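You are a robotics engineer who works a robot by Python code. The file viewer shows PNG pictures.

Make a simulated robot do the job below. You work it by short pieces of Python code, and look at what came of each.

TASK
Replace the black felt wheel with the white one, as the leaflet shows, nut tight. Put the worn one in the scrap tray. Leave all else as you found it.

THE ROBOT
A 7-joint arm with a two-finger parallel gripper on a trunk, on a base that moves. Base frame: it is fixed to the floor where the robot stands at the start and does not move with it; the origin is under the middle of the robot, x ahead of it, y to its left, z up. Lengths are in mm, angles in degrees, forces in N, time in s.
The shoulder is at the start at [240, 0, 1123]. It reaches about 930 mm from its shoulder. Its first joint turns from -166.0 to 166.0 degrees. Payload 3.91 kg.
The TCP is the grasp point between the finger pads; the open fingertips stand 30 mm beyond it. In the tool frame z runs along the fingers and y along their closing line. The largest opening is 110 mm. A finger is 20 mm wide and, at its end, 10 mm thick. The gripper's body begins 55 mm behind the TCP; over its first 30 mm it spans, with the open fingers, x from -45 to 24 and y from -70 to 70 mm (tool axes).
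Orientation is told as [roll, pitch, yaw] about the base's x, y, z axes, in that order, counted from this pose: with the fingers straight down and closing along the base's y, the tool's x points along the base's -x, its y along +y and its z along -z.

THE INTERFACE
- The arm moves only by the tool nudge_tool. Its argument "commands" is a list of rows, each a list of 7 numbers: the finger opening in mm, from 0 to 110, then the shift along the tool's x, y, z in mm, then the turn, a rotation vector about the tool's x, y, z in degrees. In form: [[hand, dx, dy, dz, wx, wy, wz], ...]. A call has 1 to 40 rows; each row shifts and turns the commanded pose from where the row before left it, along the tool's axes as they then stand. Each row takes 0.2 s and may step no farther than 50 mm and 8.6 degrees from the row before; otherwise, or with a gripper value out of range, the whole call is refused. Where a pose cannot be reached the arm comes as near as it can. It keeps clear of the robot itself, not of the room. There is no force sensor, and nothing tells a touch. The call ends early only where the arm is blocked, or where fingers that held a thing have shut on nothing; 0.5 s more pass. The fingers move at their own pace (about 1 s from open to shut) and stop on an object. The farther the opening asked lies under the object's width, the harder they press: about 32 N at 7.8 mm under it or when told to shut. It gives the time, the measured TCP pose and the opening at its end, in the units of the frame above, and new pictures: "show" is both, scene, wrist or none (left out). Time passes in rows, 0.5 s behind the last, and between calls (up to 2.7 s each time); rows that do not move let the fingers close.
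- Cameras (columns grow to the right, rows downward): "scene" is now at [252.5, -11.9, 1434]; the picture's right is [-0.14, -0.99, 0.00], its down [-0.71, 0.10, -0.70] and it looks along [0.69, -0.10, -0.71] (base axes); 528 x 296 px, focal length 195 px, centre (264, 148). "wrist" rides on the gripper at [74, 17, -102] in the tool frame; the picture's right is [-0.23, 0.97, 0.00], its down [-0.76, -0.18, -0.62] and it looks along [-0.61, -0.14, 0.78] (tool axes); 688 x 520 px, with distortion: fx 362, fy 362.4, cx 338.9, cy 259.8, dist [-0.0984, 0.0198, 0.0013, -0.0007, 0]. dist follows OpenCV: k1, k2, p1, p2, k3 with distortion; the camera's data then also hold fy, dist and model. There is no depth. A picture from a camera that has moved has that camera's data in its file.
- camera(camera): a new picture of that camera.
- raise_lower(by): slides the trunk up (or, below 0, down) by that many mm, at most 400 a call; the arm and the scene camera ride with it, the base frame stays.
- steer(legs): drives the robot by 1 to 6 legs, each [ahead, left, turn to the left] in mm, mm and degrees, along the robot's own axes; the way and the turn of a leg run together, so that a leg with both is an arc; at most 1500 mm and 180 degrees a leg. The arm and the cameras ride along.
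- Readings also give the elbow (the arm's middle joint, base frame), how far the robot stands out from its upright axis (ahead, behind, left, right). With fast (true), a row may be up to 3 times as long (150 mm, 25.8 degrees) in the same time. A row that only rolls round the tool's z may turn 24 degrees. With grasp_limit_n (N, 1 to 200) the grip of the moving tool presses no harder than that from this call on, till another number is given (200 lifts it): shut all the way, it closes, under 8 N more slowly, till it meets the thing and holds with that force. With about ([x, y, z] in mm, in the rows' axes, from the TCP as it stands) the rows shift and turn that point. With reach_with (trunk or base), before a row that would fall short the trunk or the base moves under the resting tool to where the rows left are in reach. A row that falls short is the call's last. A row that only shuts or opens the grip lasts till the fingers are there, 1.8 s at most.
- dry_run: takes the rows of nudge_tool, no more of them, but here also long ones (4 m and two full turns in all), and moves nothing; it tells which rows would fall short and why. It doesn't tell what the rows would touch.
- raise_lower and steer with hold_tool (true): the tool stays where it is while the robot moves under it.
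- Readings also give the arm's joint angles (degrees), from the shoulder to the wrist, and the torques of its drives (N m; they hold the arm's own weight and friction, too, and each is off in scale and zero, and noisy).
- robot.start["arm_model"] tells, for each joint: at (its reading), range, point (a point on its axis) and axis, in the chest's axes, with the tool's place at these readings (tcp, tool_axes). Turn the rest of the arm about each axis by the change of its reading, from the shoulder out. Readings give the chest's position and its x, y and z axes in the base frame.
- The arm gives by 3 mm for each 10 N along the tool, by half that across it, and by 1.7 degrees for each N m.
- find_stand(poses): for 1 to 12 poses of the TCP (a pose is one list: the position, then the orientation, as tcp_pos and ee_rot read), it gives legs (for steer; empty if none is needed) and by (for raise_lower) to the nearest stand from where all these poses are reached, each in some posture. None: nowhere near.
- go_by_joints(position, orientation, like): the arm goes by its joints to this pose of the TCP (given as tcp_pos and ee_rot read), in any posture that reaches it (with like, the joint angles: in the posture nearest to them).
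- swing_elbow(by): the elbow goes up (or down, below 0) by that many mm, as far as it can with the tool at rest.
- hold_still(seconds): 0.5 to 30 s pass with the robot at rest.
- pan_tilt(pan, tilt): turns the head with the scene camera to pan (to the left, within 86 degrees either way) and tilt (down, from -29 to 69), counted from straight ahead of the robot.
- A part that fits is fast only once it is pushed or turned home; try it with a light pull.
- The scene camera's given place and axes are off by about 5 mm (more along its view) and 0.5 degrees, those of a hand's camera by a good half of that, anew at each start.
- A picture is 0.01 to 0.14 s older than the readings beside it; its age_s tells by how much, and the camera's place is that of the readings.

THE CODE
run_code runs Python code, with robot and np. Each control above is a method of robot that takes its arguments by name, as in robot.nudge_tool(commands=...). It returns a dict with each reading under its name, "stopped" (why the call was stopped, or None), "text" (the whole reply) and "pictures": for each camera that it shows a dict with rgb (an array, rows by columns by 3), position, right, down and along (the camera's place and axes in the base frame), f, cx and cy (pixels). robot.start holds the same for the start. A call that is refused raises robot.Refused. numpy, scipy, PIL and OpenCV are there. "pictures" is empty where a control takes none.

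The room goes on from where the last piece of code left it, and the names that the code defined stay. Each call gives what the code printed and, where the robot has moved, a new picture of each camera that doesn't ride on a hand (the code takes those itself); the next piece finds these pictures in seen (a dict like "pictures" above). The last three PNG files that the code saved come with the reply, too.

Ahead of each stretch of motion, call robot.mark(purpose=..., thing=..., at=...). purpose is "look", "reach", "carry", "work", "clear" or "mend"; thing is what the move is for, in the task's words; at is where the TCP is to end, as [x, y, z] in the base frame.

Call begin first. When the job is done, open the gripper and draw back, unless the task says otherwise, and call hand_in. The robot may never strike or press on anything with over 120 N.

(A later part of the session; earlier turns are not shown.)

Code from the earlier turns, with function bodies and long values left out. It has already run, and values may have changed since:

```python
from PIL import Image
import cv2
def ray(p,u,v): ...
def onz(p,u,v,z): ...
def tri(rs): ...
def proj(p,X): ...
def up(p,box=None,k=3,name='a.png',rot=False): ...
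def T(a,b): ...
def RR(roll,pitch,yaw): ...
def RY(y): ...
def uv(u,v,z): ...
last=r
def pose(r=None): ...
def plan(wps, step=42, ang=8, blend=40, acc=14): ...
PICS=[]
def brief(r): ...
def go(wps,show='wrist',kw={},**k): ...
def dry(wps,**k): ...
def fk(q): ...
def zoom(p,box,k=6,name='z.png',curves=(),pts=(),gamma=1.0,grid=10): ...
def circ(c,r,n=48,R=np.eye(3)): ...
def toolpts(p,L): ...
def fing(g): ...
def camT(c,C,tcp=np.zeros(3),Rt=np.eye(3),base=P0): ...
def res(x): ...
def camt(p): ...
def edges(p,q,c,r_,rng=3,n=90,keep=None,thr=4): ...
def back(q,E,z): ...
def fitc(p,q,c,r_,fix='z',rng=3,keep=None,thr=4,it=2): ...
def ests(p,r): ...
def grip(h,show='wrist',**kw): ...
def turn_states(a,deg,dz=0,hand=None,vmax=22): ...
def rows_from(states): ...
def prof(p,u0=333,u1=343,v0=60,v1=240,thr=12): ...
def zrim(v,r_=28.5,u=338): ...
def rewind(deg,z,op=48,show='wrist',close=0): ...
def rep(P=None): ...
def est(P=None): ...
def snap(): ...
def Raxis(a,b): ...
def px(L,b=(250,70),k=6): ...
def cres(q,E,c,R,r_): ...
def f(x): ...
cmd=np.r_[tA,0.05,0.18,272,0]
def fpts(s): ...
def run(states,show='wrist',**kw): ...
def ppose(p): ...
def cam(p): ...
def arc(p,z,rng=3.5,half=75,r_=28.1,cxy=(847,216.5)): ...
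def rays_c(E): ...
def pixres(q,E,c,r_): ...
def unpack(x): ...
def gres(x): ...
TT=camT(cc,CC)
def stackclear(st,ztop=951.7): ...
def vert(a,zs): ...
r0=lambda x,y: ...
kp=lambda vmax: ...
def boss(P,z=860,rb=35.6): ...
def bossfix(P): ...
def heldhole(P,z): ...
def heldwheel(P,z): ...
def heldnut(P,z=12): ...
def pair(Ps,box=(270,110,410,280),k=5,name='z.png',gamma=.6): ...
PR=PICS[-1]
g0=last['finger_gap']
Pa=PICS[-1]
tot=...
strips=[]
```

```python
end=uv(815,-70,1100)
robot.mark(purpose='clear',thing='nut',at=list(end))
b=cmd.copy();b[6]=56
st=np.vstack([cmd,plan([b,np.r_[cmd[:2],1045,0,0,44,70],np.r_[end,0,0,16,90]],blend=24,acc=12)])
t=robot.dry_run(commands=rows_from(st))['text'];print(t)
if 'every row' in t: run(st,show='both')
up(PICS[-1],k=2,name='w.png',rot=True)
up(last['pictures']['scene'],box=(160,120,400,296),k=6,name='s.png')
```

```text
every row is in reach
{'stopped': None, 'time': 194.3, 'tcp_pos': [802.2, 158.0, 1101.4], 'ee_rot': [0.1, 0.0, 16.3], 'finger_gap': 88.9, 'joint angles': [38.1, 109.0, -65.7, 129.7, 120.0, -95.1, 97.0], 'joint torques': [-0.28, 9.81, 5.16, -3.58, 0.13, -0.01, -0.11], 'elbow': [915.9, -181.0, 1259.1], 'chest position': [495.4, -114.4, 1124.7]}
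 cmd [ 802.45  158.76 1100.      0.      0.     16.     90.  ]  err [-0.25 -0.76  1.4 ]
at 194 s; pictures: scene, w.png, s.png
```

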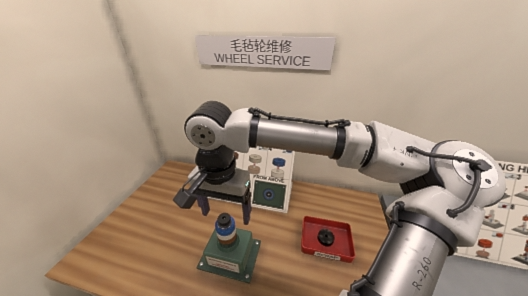

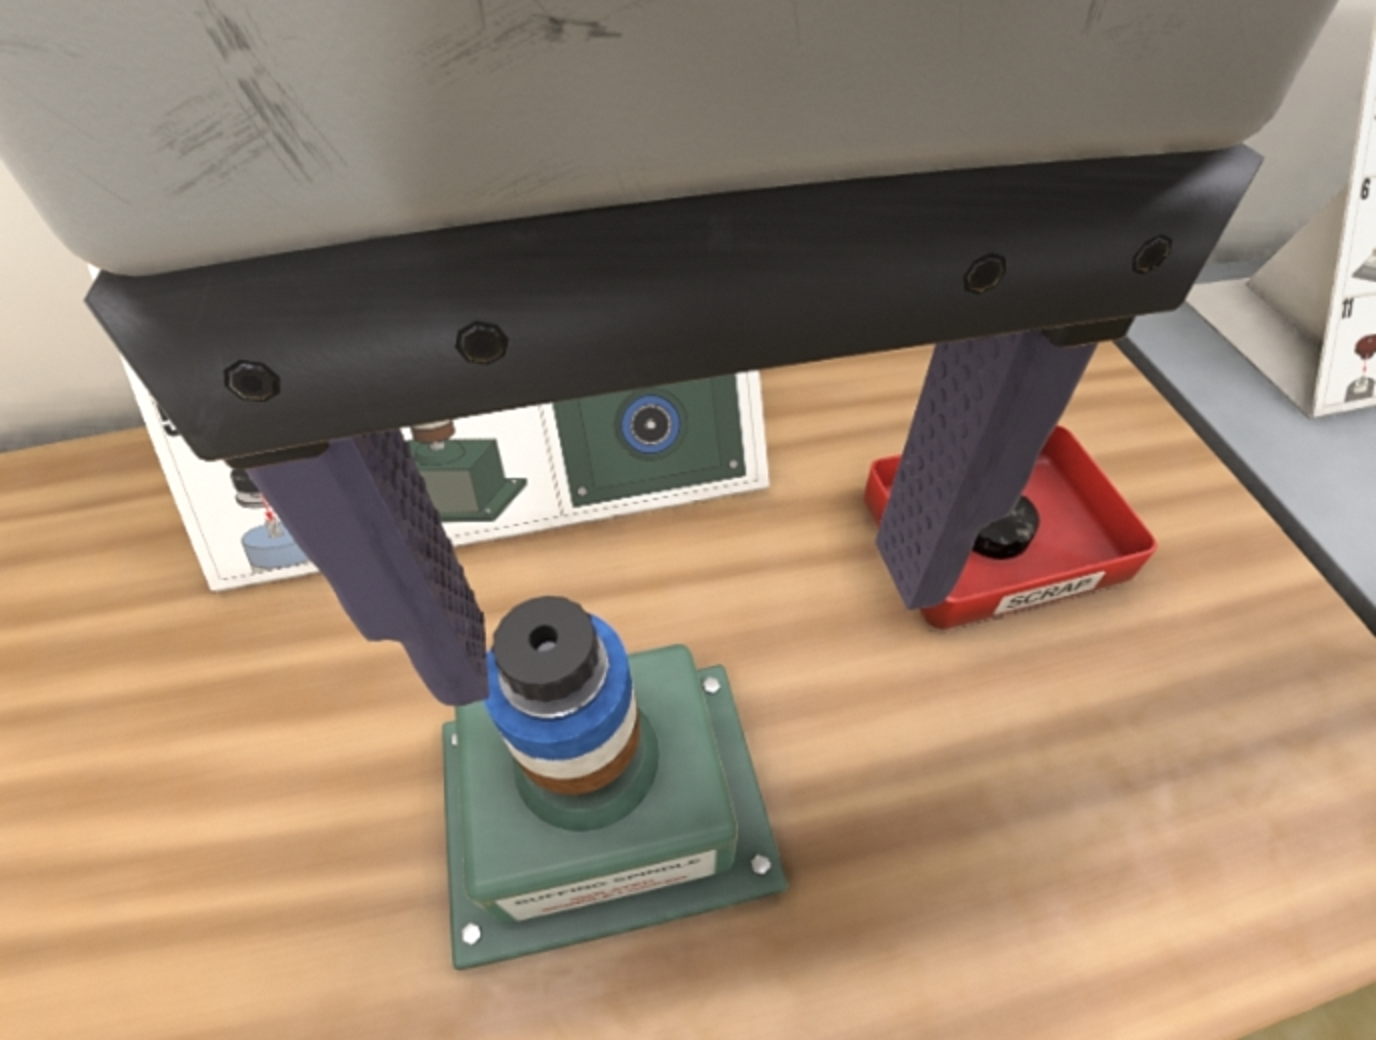

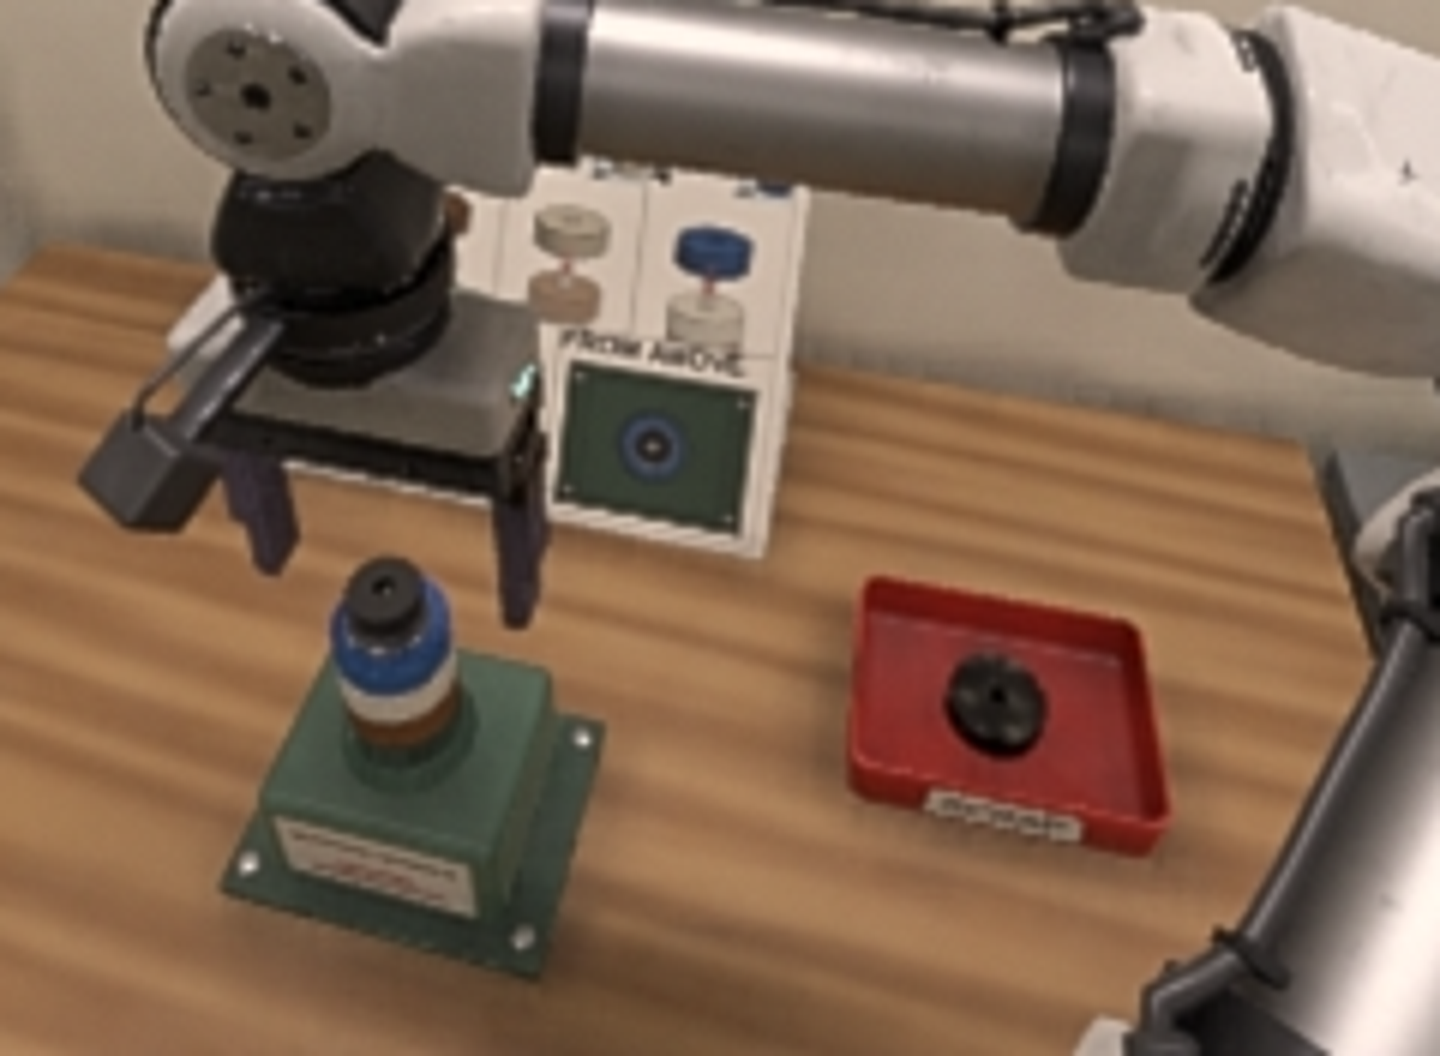

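Request:
hand_in()

```text
Handed in.
```

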